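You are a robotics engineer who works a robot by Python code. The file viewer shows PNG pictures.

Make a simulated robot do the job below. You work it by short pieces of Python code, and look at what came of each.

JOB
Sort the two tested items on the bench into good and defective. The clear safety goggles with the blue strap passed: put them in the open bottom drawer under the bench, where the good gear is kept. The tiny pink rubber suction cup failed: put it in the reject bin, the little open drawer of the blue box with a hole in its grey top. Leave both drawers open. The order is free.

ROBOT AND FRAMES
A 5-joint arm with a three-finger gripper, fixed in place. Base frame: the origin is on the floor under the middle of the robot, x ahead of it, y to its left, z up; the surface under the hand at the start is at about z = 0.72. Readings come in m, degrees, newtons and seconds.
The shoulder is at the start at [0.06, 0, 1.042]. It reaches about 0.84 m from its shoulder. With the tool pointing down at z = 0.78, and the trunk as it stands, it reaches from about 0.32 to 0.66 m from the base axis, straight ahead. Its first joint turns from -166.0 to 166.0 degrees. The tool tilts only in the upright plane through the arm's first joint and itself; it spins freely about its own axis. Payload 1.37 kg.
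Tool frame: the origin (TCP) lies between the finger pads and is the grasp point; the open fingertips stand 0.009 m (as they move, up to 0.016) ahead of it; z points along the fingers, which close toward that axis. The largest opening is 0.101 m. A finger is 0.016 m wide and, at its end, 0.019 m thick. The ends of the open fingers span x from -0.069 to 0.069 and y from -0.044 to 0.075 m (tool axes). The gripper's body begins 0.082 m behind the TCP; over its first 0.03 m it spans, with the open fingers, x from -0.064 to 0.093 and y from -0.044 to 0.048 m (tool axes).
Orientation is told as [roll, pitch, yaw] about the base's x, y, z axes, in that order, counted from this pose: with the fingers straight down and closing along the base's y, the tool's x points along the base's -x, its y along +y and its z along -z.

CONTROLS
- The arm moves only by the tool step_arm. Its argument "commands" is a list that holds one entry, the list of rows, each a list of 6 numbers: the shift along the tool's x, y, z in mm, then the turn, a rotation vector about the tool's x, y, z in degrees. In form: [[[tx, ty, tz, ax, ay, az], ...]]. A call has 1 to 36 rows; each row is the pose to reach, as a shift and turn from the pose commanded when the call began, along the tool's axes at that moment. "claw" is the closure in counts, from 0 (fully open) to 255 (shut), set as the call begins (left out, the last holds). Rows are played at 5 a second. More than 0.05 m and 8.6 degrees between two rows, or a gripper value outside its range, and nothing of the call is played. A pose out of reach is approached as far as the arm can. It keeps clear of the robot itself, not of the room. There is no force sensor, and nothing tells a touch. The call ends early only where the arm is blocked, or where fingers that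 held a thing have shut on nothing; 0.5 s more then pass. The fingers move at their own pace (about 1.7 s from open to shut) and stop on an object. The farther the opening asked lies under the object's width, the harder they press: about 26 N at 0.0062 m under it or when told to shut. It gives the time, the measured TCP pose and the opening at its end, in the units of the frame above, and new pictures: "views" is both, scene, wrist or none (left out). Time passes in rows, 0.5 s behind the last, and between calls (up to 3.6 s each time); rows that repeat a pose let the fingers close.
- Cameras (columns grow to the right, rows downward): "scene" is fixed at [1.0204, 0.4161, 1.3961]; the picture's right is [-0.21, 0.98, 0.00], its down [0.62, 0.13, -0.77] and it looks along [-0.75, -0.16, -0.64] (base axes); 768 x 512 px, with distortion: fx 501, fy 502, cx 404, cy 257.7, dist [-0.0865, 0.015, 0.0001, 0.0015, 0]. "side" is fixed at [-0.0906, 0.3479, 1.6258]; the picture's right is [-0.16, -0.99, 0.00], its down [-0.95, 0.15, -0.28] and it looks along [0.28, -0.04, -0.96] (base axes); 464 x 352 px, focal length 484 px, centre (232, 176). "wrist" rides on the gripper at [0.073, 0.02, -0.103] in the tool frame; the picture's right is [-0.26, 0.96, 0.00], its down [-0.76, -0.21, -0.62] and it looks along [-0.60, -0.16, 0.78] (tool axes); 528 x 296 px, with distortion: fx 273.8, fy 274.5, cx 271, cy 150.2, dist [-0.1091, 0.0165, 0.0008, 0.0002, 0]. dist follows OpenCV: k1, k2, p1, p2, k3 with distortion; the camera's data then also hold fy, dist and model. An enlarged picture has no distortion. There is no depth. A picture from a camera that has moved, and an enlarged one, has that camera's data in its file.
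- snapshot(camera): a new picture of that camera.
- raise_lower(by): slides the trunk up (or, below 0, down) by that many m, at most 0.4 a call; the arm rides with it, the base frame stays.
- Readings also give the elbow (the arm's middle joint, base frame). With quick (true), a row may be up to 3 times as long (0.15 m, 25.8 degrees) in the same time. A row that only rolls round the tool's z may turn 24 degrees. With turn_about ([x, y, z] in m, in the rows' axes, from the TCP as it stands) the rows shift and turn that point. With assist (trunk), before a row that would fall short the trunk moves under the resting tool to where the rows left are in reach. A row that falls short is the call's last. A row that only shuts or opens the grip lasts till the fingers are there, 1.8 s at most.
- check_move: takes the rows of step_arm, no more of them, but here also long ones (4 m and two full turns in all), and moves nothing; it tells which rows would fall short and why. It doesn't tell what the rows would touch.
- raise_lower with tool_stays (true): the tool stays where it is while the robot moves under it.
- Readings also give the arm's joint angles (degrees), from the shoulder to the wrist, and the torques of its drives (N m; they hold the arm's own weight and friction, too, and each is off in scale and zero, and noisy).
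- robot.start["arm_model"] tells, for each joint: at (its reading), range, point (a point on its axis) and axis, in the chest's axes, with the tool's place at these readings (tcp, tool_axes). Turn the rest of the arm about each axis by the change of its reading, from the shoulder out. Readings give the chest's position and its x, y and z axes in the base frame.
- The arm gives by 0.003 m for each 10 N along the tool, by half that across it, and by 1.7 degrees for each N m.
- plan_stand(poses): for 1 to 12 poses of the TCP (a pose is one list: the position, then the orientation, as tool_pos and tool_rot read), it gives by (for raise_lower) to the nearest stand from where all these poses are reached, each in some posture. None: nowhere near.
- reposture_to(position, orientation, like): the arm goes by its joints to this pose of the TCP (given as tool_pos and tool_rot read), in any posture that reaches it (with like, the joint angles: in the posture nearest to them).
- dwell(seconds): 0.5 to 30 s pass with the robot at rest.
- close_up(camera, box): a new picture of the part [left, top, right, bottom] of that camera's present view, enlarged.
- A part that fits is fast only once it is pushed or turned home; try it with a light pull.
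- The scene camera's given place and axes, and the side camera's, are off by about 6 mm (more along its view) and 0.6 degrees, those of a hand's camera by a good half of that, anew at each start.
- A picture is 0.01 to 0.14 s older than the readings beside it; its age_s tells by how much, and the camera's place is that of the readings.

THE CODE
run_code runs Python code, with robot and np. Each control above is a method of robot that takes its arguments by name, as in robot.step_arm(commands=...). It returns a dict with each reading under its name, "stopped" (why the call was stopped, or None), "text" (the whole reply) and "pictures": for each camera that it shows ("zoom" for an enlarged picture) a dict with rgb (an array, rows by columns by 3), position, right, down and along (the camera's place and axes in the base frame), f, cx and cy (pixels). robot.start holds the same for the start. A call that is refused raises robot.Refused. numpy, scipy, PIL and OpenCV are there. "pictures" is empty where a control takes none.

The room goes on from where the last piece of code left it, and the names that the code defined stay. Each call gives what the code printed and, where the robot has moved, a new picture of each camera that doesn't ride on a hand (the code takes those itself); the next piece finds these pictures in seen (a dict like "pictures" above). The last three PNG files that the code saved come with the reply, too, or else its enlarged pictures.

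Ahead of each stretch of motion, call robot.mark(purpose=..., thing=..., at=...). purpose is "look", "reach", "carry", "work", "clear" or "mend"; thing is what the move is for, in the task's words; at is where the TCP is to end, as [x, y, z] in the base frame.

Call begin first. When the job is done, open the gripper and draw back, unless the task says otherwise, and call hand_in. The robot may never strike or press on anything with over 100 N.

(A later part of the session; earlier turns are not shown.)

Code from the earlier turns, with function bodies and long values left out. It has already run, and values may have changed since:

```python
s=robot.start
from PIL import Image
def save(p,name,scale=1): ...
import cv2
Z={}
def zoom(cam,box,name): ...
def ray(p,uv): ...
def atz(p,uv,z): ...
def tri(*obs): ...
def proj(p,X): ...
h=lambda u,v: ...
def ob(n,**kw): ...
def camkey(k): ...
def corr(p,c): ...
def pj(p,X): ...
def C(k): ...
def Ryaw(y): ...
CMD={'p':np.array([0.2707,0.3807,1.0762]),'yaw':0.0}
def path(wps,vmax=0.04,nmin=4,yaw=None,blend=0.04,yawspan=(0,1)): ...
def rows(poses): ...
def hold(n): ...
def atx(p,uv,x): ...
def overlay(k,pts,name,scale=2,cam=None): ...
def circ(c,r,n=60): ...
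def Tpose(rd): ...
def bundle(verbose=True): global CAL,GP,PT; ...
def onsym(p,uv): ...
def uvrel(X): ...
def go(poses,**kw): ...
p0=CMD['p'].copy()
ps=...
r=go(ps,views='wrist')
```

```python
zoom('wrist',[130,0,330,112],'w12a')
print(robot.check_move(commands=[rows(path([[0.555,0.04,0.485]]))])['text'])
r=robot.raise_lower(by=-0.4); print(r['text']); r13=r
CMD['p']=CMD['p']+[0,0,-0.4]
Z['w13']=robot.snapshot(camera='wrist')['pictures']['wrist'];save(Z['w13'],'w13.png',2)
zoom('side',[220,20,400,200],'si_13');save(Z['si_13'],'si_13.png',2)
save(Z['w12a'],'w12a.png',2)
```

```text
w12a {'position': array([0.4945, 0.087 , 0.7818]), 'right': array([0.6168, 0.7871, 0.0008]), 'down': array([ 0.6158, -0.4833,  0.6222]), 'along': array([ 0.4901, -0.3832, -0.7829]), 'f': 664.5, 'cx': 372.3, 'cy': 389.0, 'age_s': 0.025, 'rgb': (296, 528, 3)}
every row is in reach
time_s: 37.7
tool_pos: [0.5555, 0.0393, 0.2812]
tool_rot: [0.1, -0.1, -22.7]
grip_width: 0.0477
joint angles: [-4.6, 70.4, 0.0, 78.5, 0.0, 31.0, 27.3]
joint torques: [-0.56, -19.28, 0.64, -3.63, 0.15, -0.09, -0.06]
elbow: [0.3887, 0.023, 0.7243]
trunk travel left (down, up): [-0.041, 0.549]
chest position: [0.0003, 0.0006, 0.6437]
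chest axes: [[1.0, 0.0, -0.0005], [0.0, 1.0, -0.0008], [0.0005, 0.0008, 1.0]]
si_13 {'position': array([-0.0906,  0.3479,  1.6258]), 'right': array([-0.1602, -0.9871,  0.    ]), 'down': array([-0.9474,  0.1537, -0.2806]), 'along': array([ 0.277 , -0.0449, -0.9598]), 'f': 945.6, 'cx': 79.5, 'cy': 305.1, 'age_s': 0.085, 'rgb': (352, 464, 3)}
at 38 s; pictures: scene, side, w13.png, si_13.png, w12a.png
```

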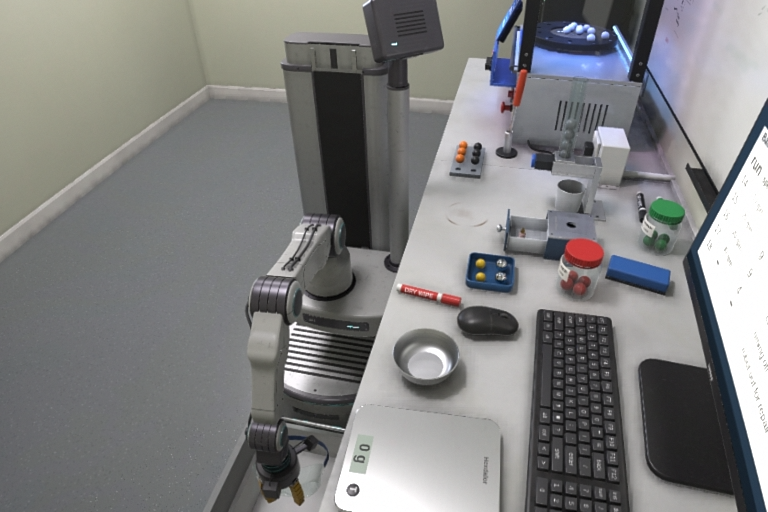

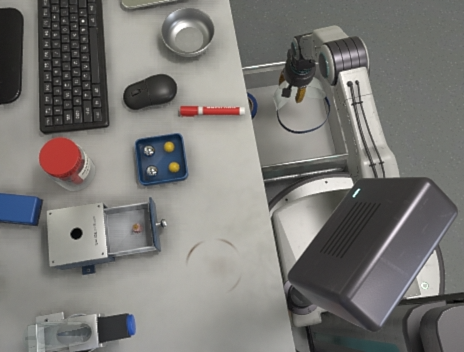

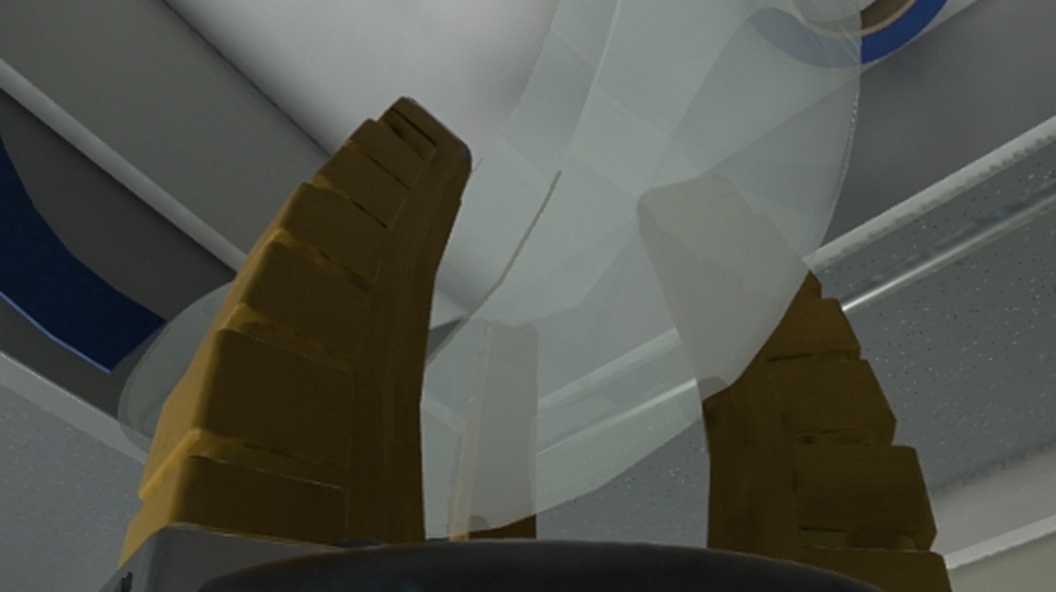

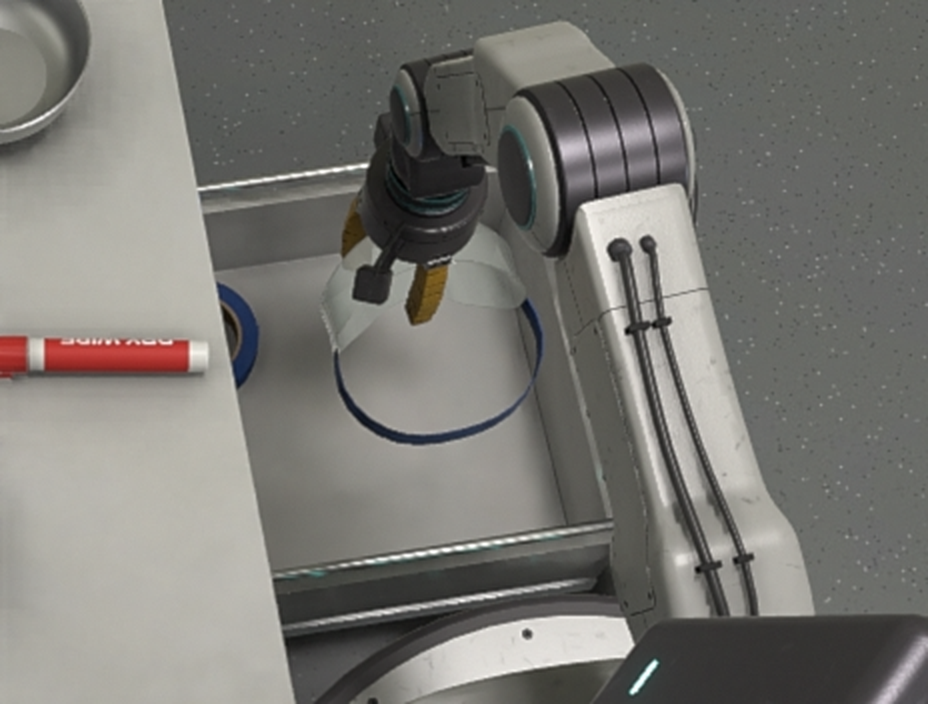

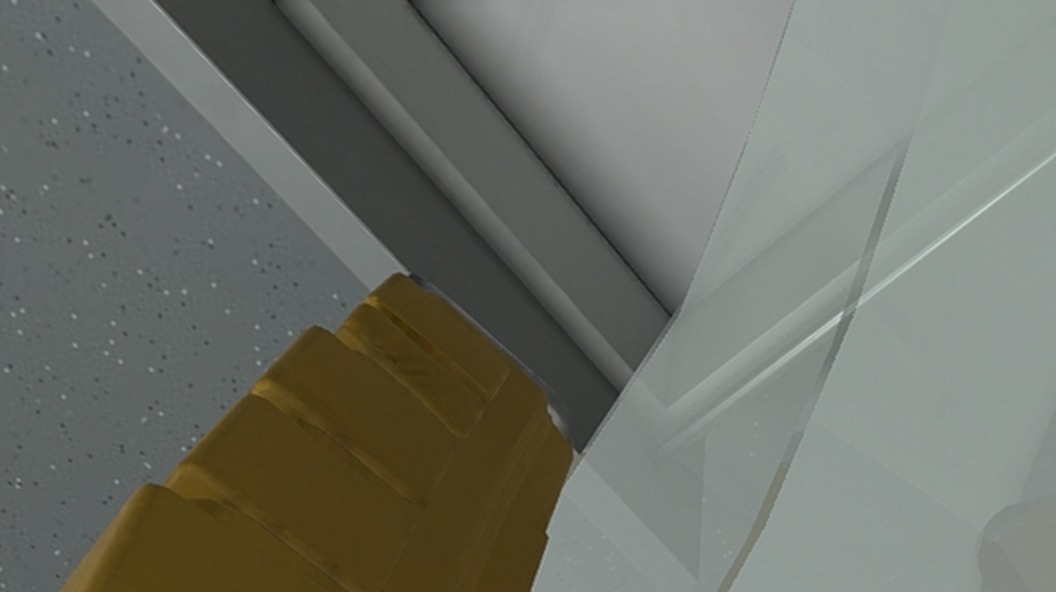

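```python
print(tri((C('w13'),h(469,312)),(C('w12a'),h(673,318))))
print(tri((C('w13'),h(469,312)),(C('w12a'),h(673,318)),(C('si_d'),h(497,232)),(C('w_a'),h(86,481))))
for z in [0.07,0.08,0.09,0.10]:
    print(z,'w13',atz(C('w13'),h(166,2),z),atz(C('w13'),h(329,154),z),'w12',atz(C('w12a'),h(411,2),z),atz(C('w12a'),h(670,315),z),'sc',atz(C('sc_d'),(270,510),z),'si',atz(C('si_d'),h(553,468),z))
print('tape',[atz(C('w13'),h(*uv),0.105) for uv in [(755,25),(830,67),(900,50),(945,5)]],atz(C('si_d'),h(259,335),0.105))
print('near corner',tri((C('sc_d'),(374,269)),(C('si_13'),h(574,555))))
```

```text
(array([ 0.6614, -0.0965,  0.0979]), [0.0065689705011445, 0.006568970501144275])
(array([ 0.6602, -0.0893,  0.1025]), [0.01040404117946127, 0.005416200744477462, 0.003143739843392618, 0.006766520694951077])
0.07 w13 [ 0.4059 -0.1021  0.07  ] [ 0.524  -0.1012  0.07  ] w12 [ 0.4841 -0.1009  0.07  ] [ 0.6713 -0.1001  0.07  ] sc [ 0.5389 -0.0937  0.07  ] si [ 0.4445 -0.0962  0.07  ]
0.08 w13 [ 0.4088 -0.0961  0.08  ] [ 0.5232 -0.0952  0.08  ] w12 [ 0.4843 -0.0982  0.08  ] [ 0.6689 -0.0975  0.08  ] sc [ 0.5426 -0.0898  0.08  ] si [ 0.4411 -0.0933  0.08  ]
0.09 w13 [ 0.4118 -0.0901  0.09  ] [ 0.5224 -0.0893  0.09  ] w12 [ 0.4845 -0.0956  0.09  ] [ 0.6665 -0.0949  0.09  ] sc [ 0.5463 -0.0859  0.09  ] si [ 0.4377 -0.0905  0.09  ]
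0.1 w13 [ 0.4147 -0.0841  0.1   ] [ 0.5216 -0.0833  0.1   ] w12 [ 0.4847 -0.093   0.1   ] [ 0.664  -0.0922  0.1   ] sc [ 0.55  -0.082  0.1  ] si [ 0.4342 -0.0876  0.1   ]
tape [array([0.6041, 0.134 , 0.105 ]), array([0.6453, 0.1569, 0.105 ]), array([0.6585, 0.1908, 0.105 ]), array([0.6504, 0.2176, 0.105 ])] [0.5947 0.1415 0.105 ]
near corner (array([ 0.3545, -0.0868,  0.0978]), [0.0018636763600812453, 0.0018636763600812375])
at 38 s; pictures: none, as the robot has not moved
```

```python
zoom('wrist',[60,0,300,135],'w13a');save(Z['w13a'],'w13a.png',2)
zoom('wrist',[200,80,400,192],'w13b')
g=cv2.cvtColor(Z['w13b']['rgb'],cv2.COLOR_RGB2GRAY).astype(float)
lo,hi=np.percentile(g[:,150:400],[2,99.5]);Image.fromarray((np.clip((g-lo)/(hi-lo),0,1)*255).astype(np.uint8)).resize((1056,592),Image.LANCZOS).save('w13b.png')
zoom('wrist',[340,0,528,105],'w13c');save(Z['w13c'],'w13c.png',2)
```

```text
w13a {'position': array([0.4954, 0.0873, 0.3832]), 'right': array([ 0.616 ,  0.7878, -0.0005]), 'down': array([ 0.6171, -0.4821,  0.6218]), 'along': array([ 0.4896, -0.3834, -0.7832]), 'f': 534.1, 'cx': 463.8, 'cy': 325.8, 'age_s': 0.021, 'rgb': (296, 528, 3)}
w13b {'position': array([0.4954, 0.0873, 0.3832]), 'right': array([ 0.616 ,  0.7878, -0.0005]), 'down': array([ 0.6171, -0.4821,  0.6218]), 'along': array([ 0.4896, -0.3834, -0.7832]), 'f': 703.9, 'cx': 185.3, 'cy': 186.1, 'age_s': 0.021, 'rgb': (296, 528, 3)}
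w13c {'position': array([0.4954, 0.0873, 0.3832]), 'right': array([ 0.616 ,  0.7878, -0.0005]), 'down': array([ 0.6171, -0.4821,  0.6218]), 'along': array([ 0.4896, -0.3834, -0.7832]), 'f': 637.8, 'cx': -161.6, 'cy': 402.3, 'age_s': 0.021, 'rgb': (296, 528, 3)}
at 38 s; pictures: w13a.png, w13b.png, w13c.png
```

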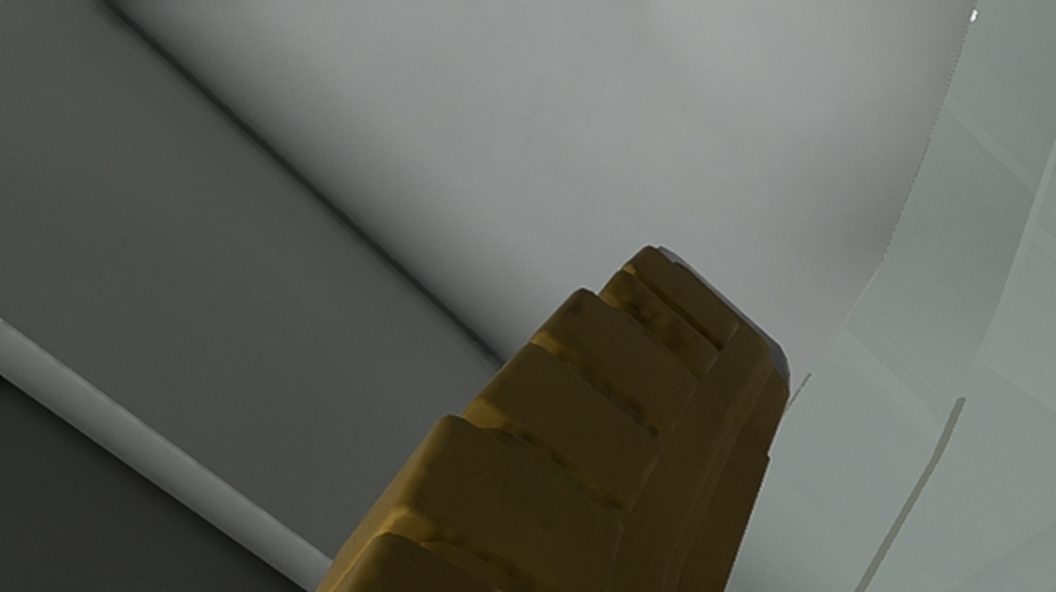

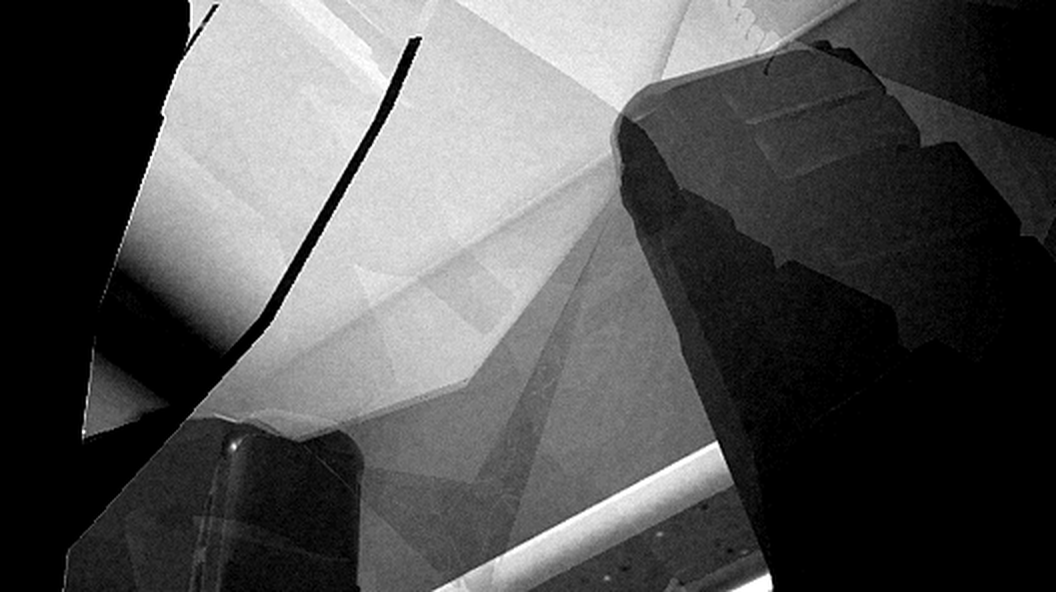

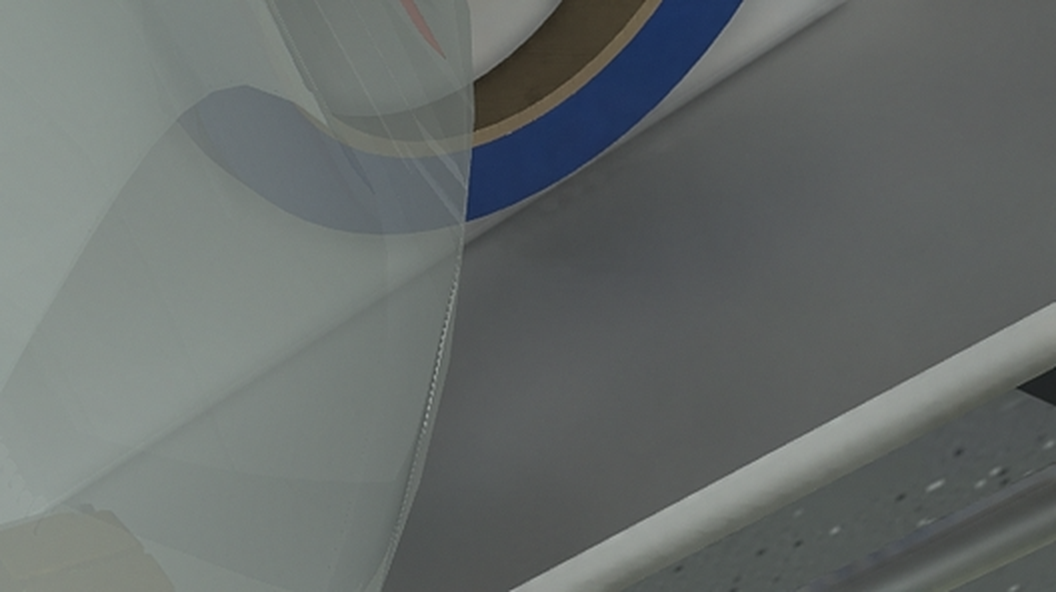

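```python
for z in [0.07,0.075,0.08,0.085,0.09]:
    print(z,'front y: w13',[atz(C('w13a'),h(*uv),z)[1].round(4) for uv in [(110,4),(503,364)]],'w12',[atz(C('w12a'),h(*uv),z)[1].round(4) for uv in [(411,2),(670,315)]],
      '| far x: w13',[atz(C('w13c'),h(*uv),z)[0].round(4) for uv in [(846,3),(468,244)]],atz(C('w13b'),h(600,158),z)[0].round(4),'w12',[atz(C('w12a'),h(*uv),z)[0].round(4) for uv in [(905,137),(674,318)]],
      'si',[atz(C('si_d'),h(*uv),z)[0].round(4) for uv in [(497,232),(216,272)]])
```

```text
0.07 front y: w13 [np.float64(-0.1025), np.float64(-0.1021)] w12 [np.float64(-0.1009), np.float64(-0.1001)] | far x: w13 [np.float64(0.6781), np.float64(0.6784)] 0.6774 w12 [np.float64(0.6756), np.float64(0.6739)] si [np.float64(0.6775), np.float64(0.6779)]
0.075 front y: w13 [np.float64(-0.0995), np.float64(-0.0991)] w12 [np.float64(-0.0996), np.float64(-0.0988)] | far x: w13 [np.float64(0.6752), np.float64(0.6755)] 0.6746 w12 [np.float64(0.6744), np.float64(0.6727)] si [np.float64(0.675), np.float64(0.6754)]
0.08 front y: w13 [np.float64(-0.0965), np.float64(-0.0961)] w12 [np.float64(-0.0982), np.float64(-0.0975)] | far x: w13 [np.float64(0.6724), np.float64(0.6726)] 0.6718 w12 [np.float64(0.6731), np.float64(0.6714)] si [np.float64(0.6725), np.float64(0.673)]
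0.085 front y: w13 [np.float64(-0.0935), np.float64(-0.0931)] w12 [np.float64(-0.0969), np.float64(-0.0962)] | far x: w13 [np.float64(0.6695), np.float64(0.6698)] 0.6689 w12 [np.float64(0.6719), np.float64(0.6702)] si [np.float64(0.6701), np.float64(0.6705)]
0.09 front y: w13 [np.float64(-0.0905), np.float64(-0.0901)] w12 [np.float64(-0.0956), np.float64(-0.0949)] | far x: w13 [np.float64(0.6667), np.float64(0.6669)] 0.6661 w12 [np.float64(0.6707), np.float64(0.669)] si [np.float64(0.6676), np.float64(0.668)]
at 38 s; pictures: none, as the robot has not moved
```

```python
robot.mark(purpose='carry',thing='clear safety goggles',at=[0.555,0.04,0.099])
ps=path([[0.555,0.04,0.098]],vmax=0.026)
print(robot.check_move(commands=[rows(ps)])['text'])
r=go(ps,views='wrist')
Z['w14']=r['pictures']['wrist'];save(Z['w14'],'w14.png',2)
zoom('side',[235,60,365,160],'si_14');save(Z['si_14'],'si_14.png',2)
zoom('scene',[230,420,365,510],'sc_14')
```

```text
every row is in reach
time_s: 41.1
tool_pos: [0.5532, 0.0398, 0.099]
tool_rot: [0.1, -0.1, -22.7]
grip_width: 0.0472
joint angles: [-4.6, 102.8, 0.0, 44.0, 0.0, 33.1, 27.3]
joint torques: [-0.72, -19.92, 0.52, -4.02, 0.09, -0.04, 0.01]
elbow: [0.3805, 0.0263, 0.5323]
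joints allow a turn about the tool's z of: [140.0, -200.0]
trunk travel left (down, up): [-0.041, 0.549]
chest position: [0.0003, 0.0006, 0.6437]
chest axes: [[1.0, 0.0, -0.0005], [0.0, 1.0, -0.0008], [0.0005, 0.0008, 1.0]]
cmd {'p': array([0.555, 0.04 , 0.098]), 'yaw': np.float64(-22.795587876743248)} stopped None
si_14 {'position': array([-0.0906,  0.3479,  1.6258]), 'right': array([-0.1602, -0.9871,  0.    ]), 'down': array([-0.9474,  0.1537, -0.2806]), 'along': array([ 0.277 , -0.0449, -0.9598]), 'f': 1702.1, 'cx': -7.4, 'cy': 408.3, 'age_s': 0.066, 'rgb': (352, 464, 3)}
sc_14 {'position': array([1.0204, 0.4161, 1.3961]), 'right': array([-0.2097,  0.9778,  0.    ]), 'down': array([ 0.6242,  0.1339, -0.7697]), 'along': array([-0.7526, -0.1614, -0.6384]), 'f': 2647.8, 'cx': 964.5, 'cy': -864.5, 'age_s': 0.088, 'rgb': (512, 768, 3)}
at 41 s; pictures: scene, side, w14.png, si_14.png, sc_14.png
```

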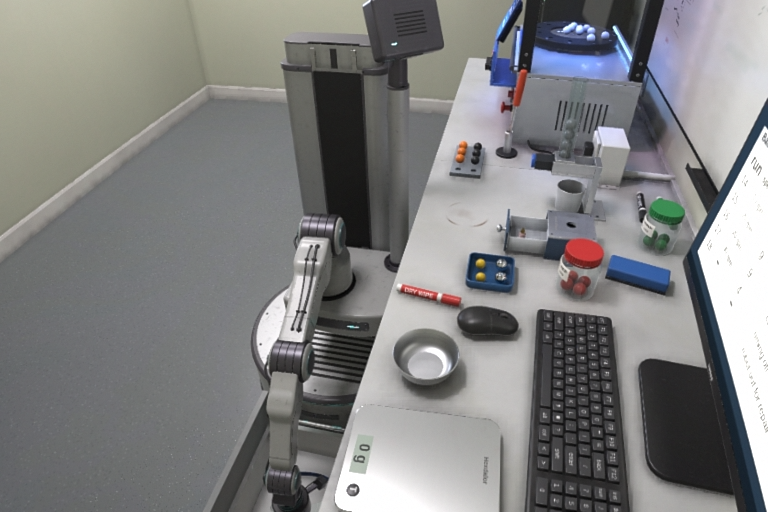

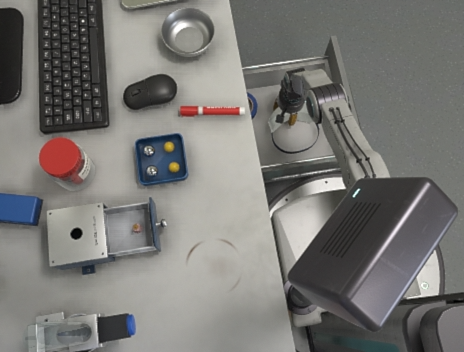

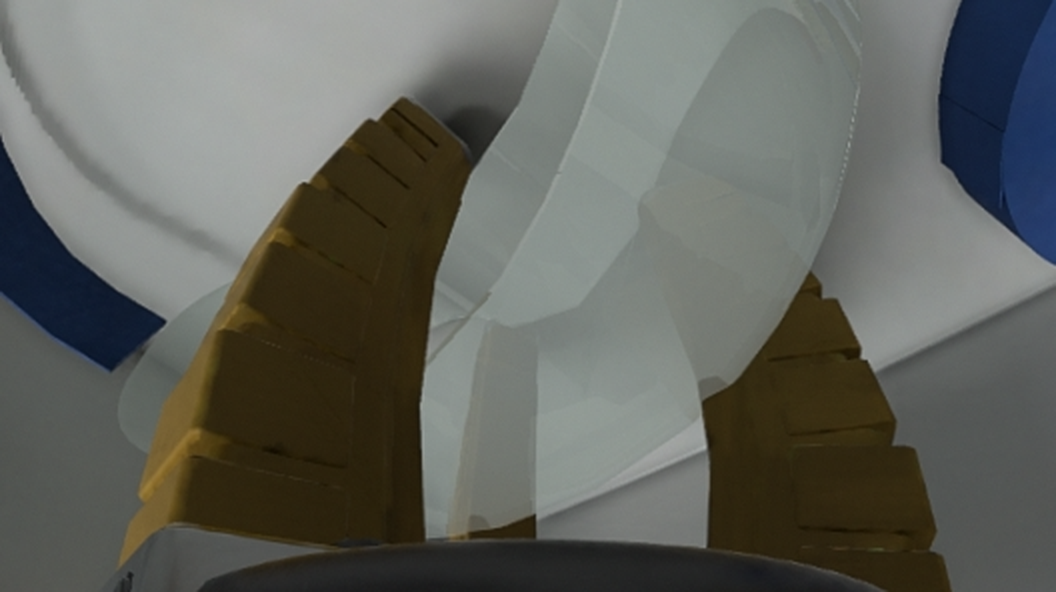

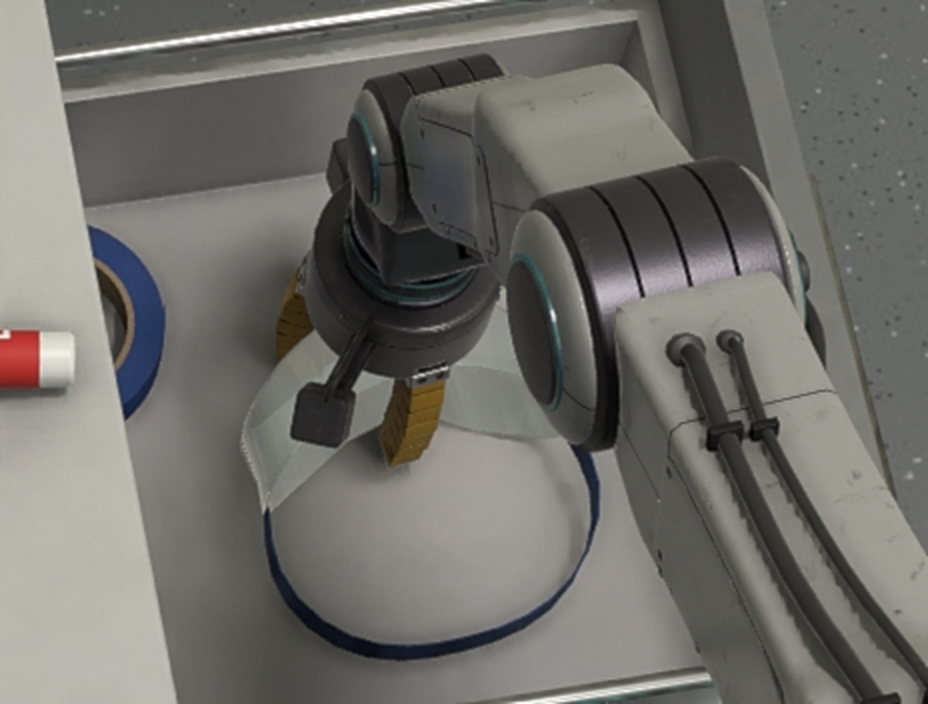

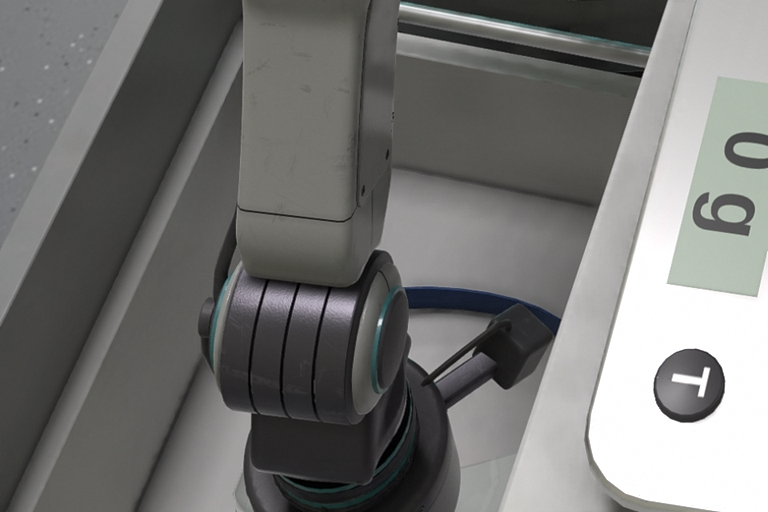

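```python
for z in [0.072,0.075,0.078,0.081]:
    print(z,[atz(C('w14'),h(*uv),z)[0].round(4) for uv in [(1050,283),(880,371),(700,453),(560,513)]],atz(C('w13c'),h(468,244),z)[0].round(4))
```

```text
0.072 [np.float64(0.6752), np.float64(0.678), np.float64(0.6785), np.float64(0.6794)] 0.6772
0.075 [np.float64(0.6711), np.float64(0.6738), np.float64(0.6743), np.float64(0.6752)] 0.6755
0.078 [np.float64(0.667), np.float64(0.6696), np.float64(0.6702), np.float64(0.671)] 0.6738
0.081 [np.float64(0.6629), np.float64(0.6654), np.float64(0.666), np.float64(0.6668)] 0.6721
at 41 s; pictures: none, as the robot has not moved
```

```python
robot.mark(purpose='carry',thing='clear safety goggles',at=[0.554,0.04,0.095])
r=go([(np.array([0.555,0.04,0.094]),CMD['yaw'])])
robot.mark(purpose='clear',thing='clear safety goggles',at=[0.555,0.04,0.40])
r=go(hold(1),claw=0,views='wrist')
save(r['pictures']['wrist'],'w15.png',2)
if r['grip_width']>0.09:
    r=go(path([[0.557,0.04,0.40]],vmax=0.032),views='wrist')
    zoom('side',[235,60,365,160],'si_16');save(Z['si_16'],'si_16.png',2)
    zoom('scene',[180,370,390,510],'sc_16')
```

```text
time_s: 41.7
tool_pos: [0.553, 0.0396, 0.0975]
tool_rot: [0.1, 0.0, -22.7]
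grip_width: 0.0475
joint angles: [-4.6, 103.5, 0.0, 42.9, 0.0, 33.6, 27.3]
joint torques: [-0.78, -17.56, 0.41, -3.95, 0.17, -0.22, 0.02]
elbow: [0.3812, 0.0263, 0.531]
joints allow a turn about the tool's z of: [140.0, -200.0]
trunk travel left (down, up): [-0.041, 0.549]
chest position: [0.0002, 0.0006, 0.6438]
chest axes: [[1.0, 0.0, -0.0002], [0.0, 1.0, -0.0008], [0.0002, 0.0008, 1.0]]
cmd {'p': array([0.555, 0.04 , 0.094]), 'yaw': np.float64(-22.795587876743248)} stopped None
time_s: 43.1
tool_pos: [0.553, 0.04, 0.0947]
tool_rot: [-0.2, -0.1, -22.7]
grip_width: 0.0986
joint angles: [-4.6, 103.9, 0.0, 42.3, 0.0, 33.9, 27.4]
joint torques: [-0.58, -19.01, 0.56, -3.66, 0.12, -0.06, 0.01]
elbow: [0.3781, 0.0258, 0.5253]
joints allow a turn about the tool's z of: [140.0, -200.0]
trunk travel left (down, up): [-0.041, 0.549]
chest position: [0.0003, 0.0006, 0.6437]
chest axes: [[1.0, 0.0, -0.0004], [0.0, 1.0, -0.0008], [0.0004, 0.0008, 1.0]]
cmd {'p': array([0.555, 0.04 , 0.094]), 'yaw': np.float64(-22.795587876743248)} stopped None
time_s: 46.0
tool_pos: [0.5565, 0.0412, 0.4006]
tool_rot: [-0.1, -0.1, -22.7]
grip_width: 0.0986
joint angles: [-4.6, 54.8, 0.0, 83.5, 0.0, 41.6, 27.4]
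joint torques: [-0.32, -17.63, 0.26, -4.08, 0.11, 0.03, 0.02]
elbow: [0.3539, 0.0261, 0.8099]
joints allow a turn about the tool's z of: [140.0, -200.0]
trunk travel left (down, up): [-0.041, 0.549]
chest position: [0.0002, 0.0006, 0.6437]
chest axes: [[1.0, 0.0, -0.0003], [0.0, 1.0, -0.0008], [0.0003, 0.0008, 1.0]]
cmd {'p': array([0.557, 0.04 , 0.4  ]), 'yaw': np.float64(-22.795587876743248)} stopped None
si_16 {'position': array([-0.0906,  0.3479,  1.6258]), 'right': array([-0.1602, -0.9871,  0.    ]), 'down': array([-0.9474,  0.1537, -0.2806]), 'along': array([ 0.277 , -0.0449, -0.9598]), 'f': 1702.1, 'cx': -7.4, 'cy': 408.3, 'age_s': 0.059, 'rgb': (352, 464, 3)}
sc_16 {'position': array([1.0204, 0.4161, 1.3961]), 'right': array([-0.2097,  0.9778,  0.    ]), 'down': array([ 0.6242,  0.1339, -0.7697]), 'along': array([-0.7526, -0.1614, -0.6384]), 'f': 1713.0, 'cx': 807.6, 'cy': -384.9, 'age_s': 0.082, 'rgb': (512, 768, 3)}
at 46 s; pictures: scene, side, w15.png, si_16.png, sc_16.png
```

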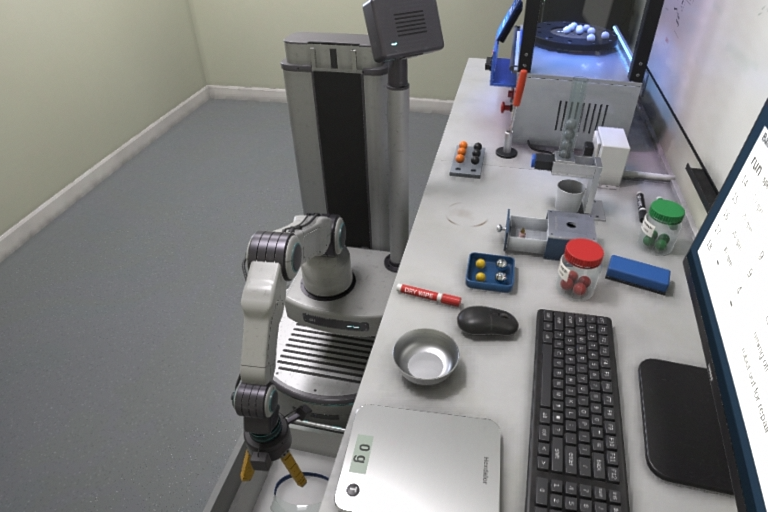

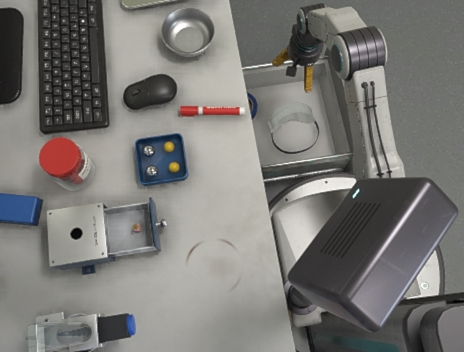

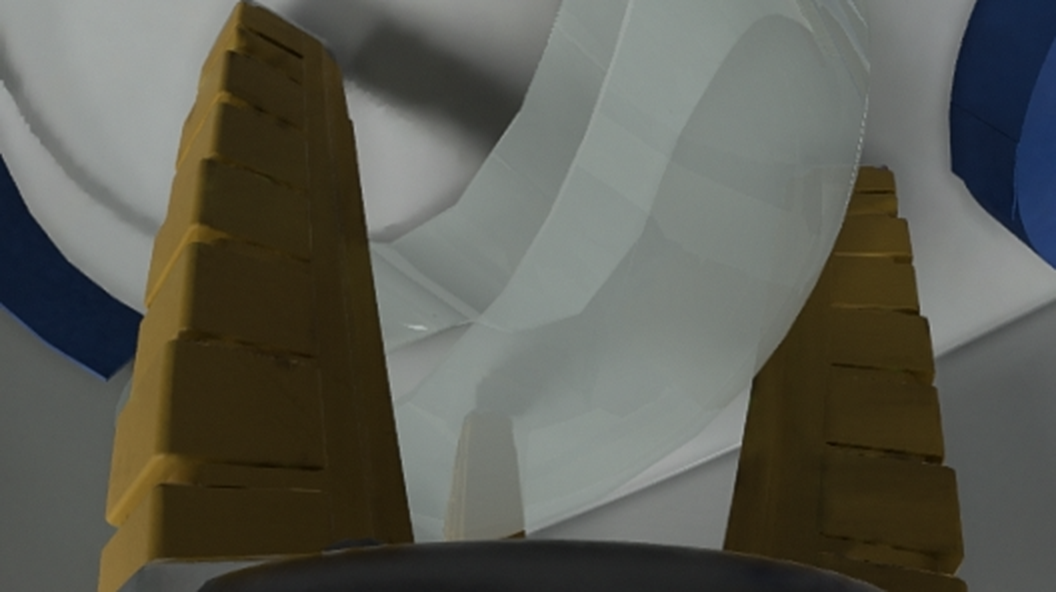

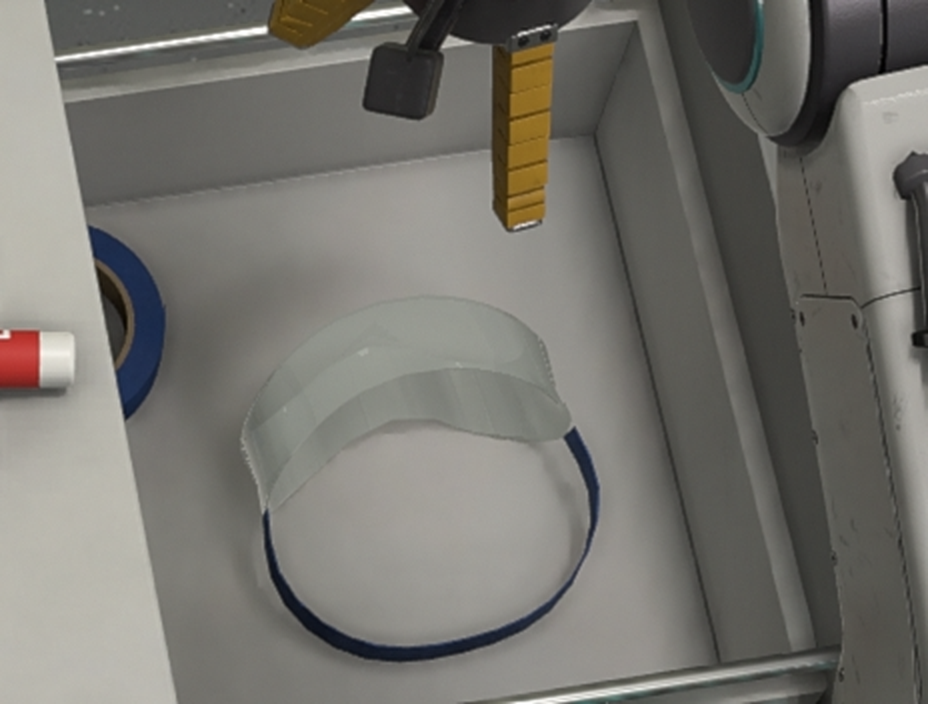

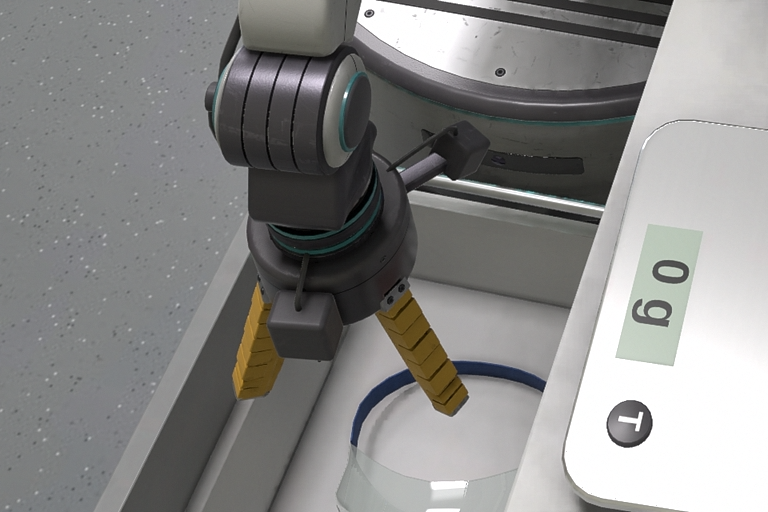

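```python
zoom('side',[40,180,180,285],'si_end');save(Z['si_end'],'si_end.png',2)
a=cv2.GaussianBlur(s['pictures']['scene']['rgb'],(5,5),0).astype(float);b=cv2.GaussianBlur(seen['scene']['rgb'],(5,5),0).astype(float)
Image.fromarray(np.clip(np.abs(a-b)*3,0,255).astype(np.uint8)).save('diff.png')
```

```text
si_end {'position': array([-0.0906,  0.3479,  1.6258]), 'right': array([-0.1602, -0.9871,  0.    ]), 'down': array([-0.9474,  0.1537, -0.2806]), 'along': array([ 0.277 , -0.0449, -0.9598]), 'f': 1602.6, 'cx': 636.3, 'cy': -11.3, 'age_s': 0.059, 'rgb': (352, 464, 3)}
at 46 s; pictures: si_end.png, diff.png
```

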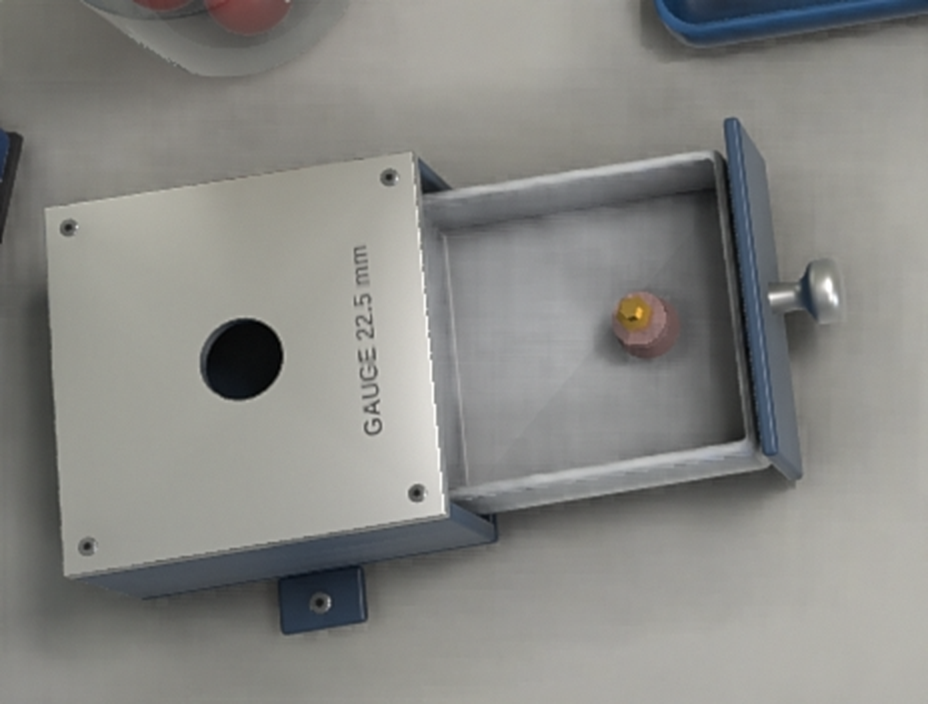

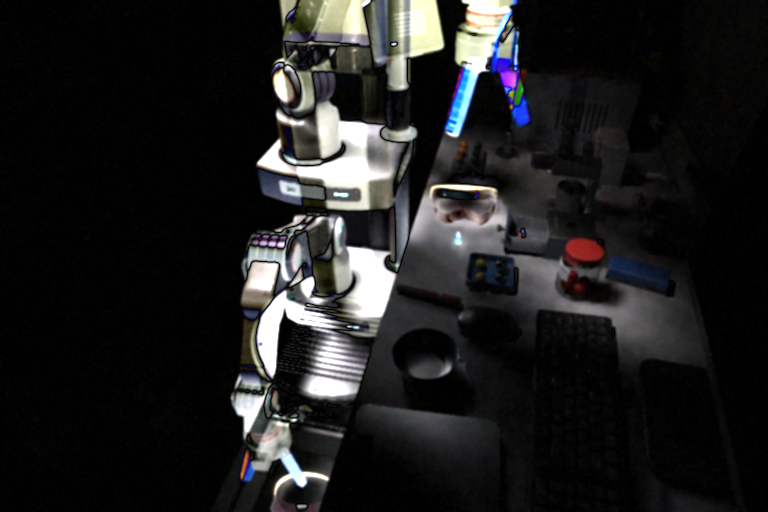

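Request:
hand_in()

```text
Handed in.
```

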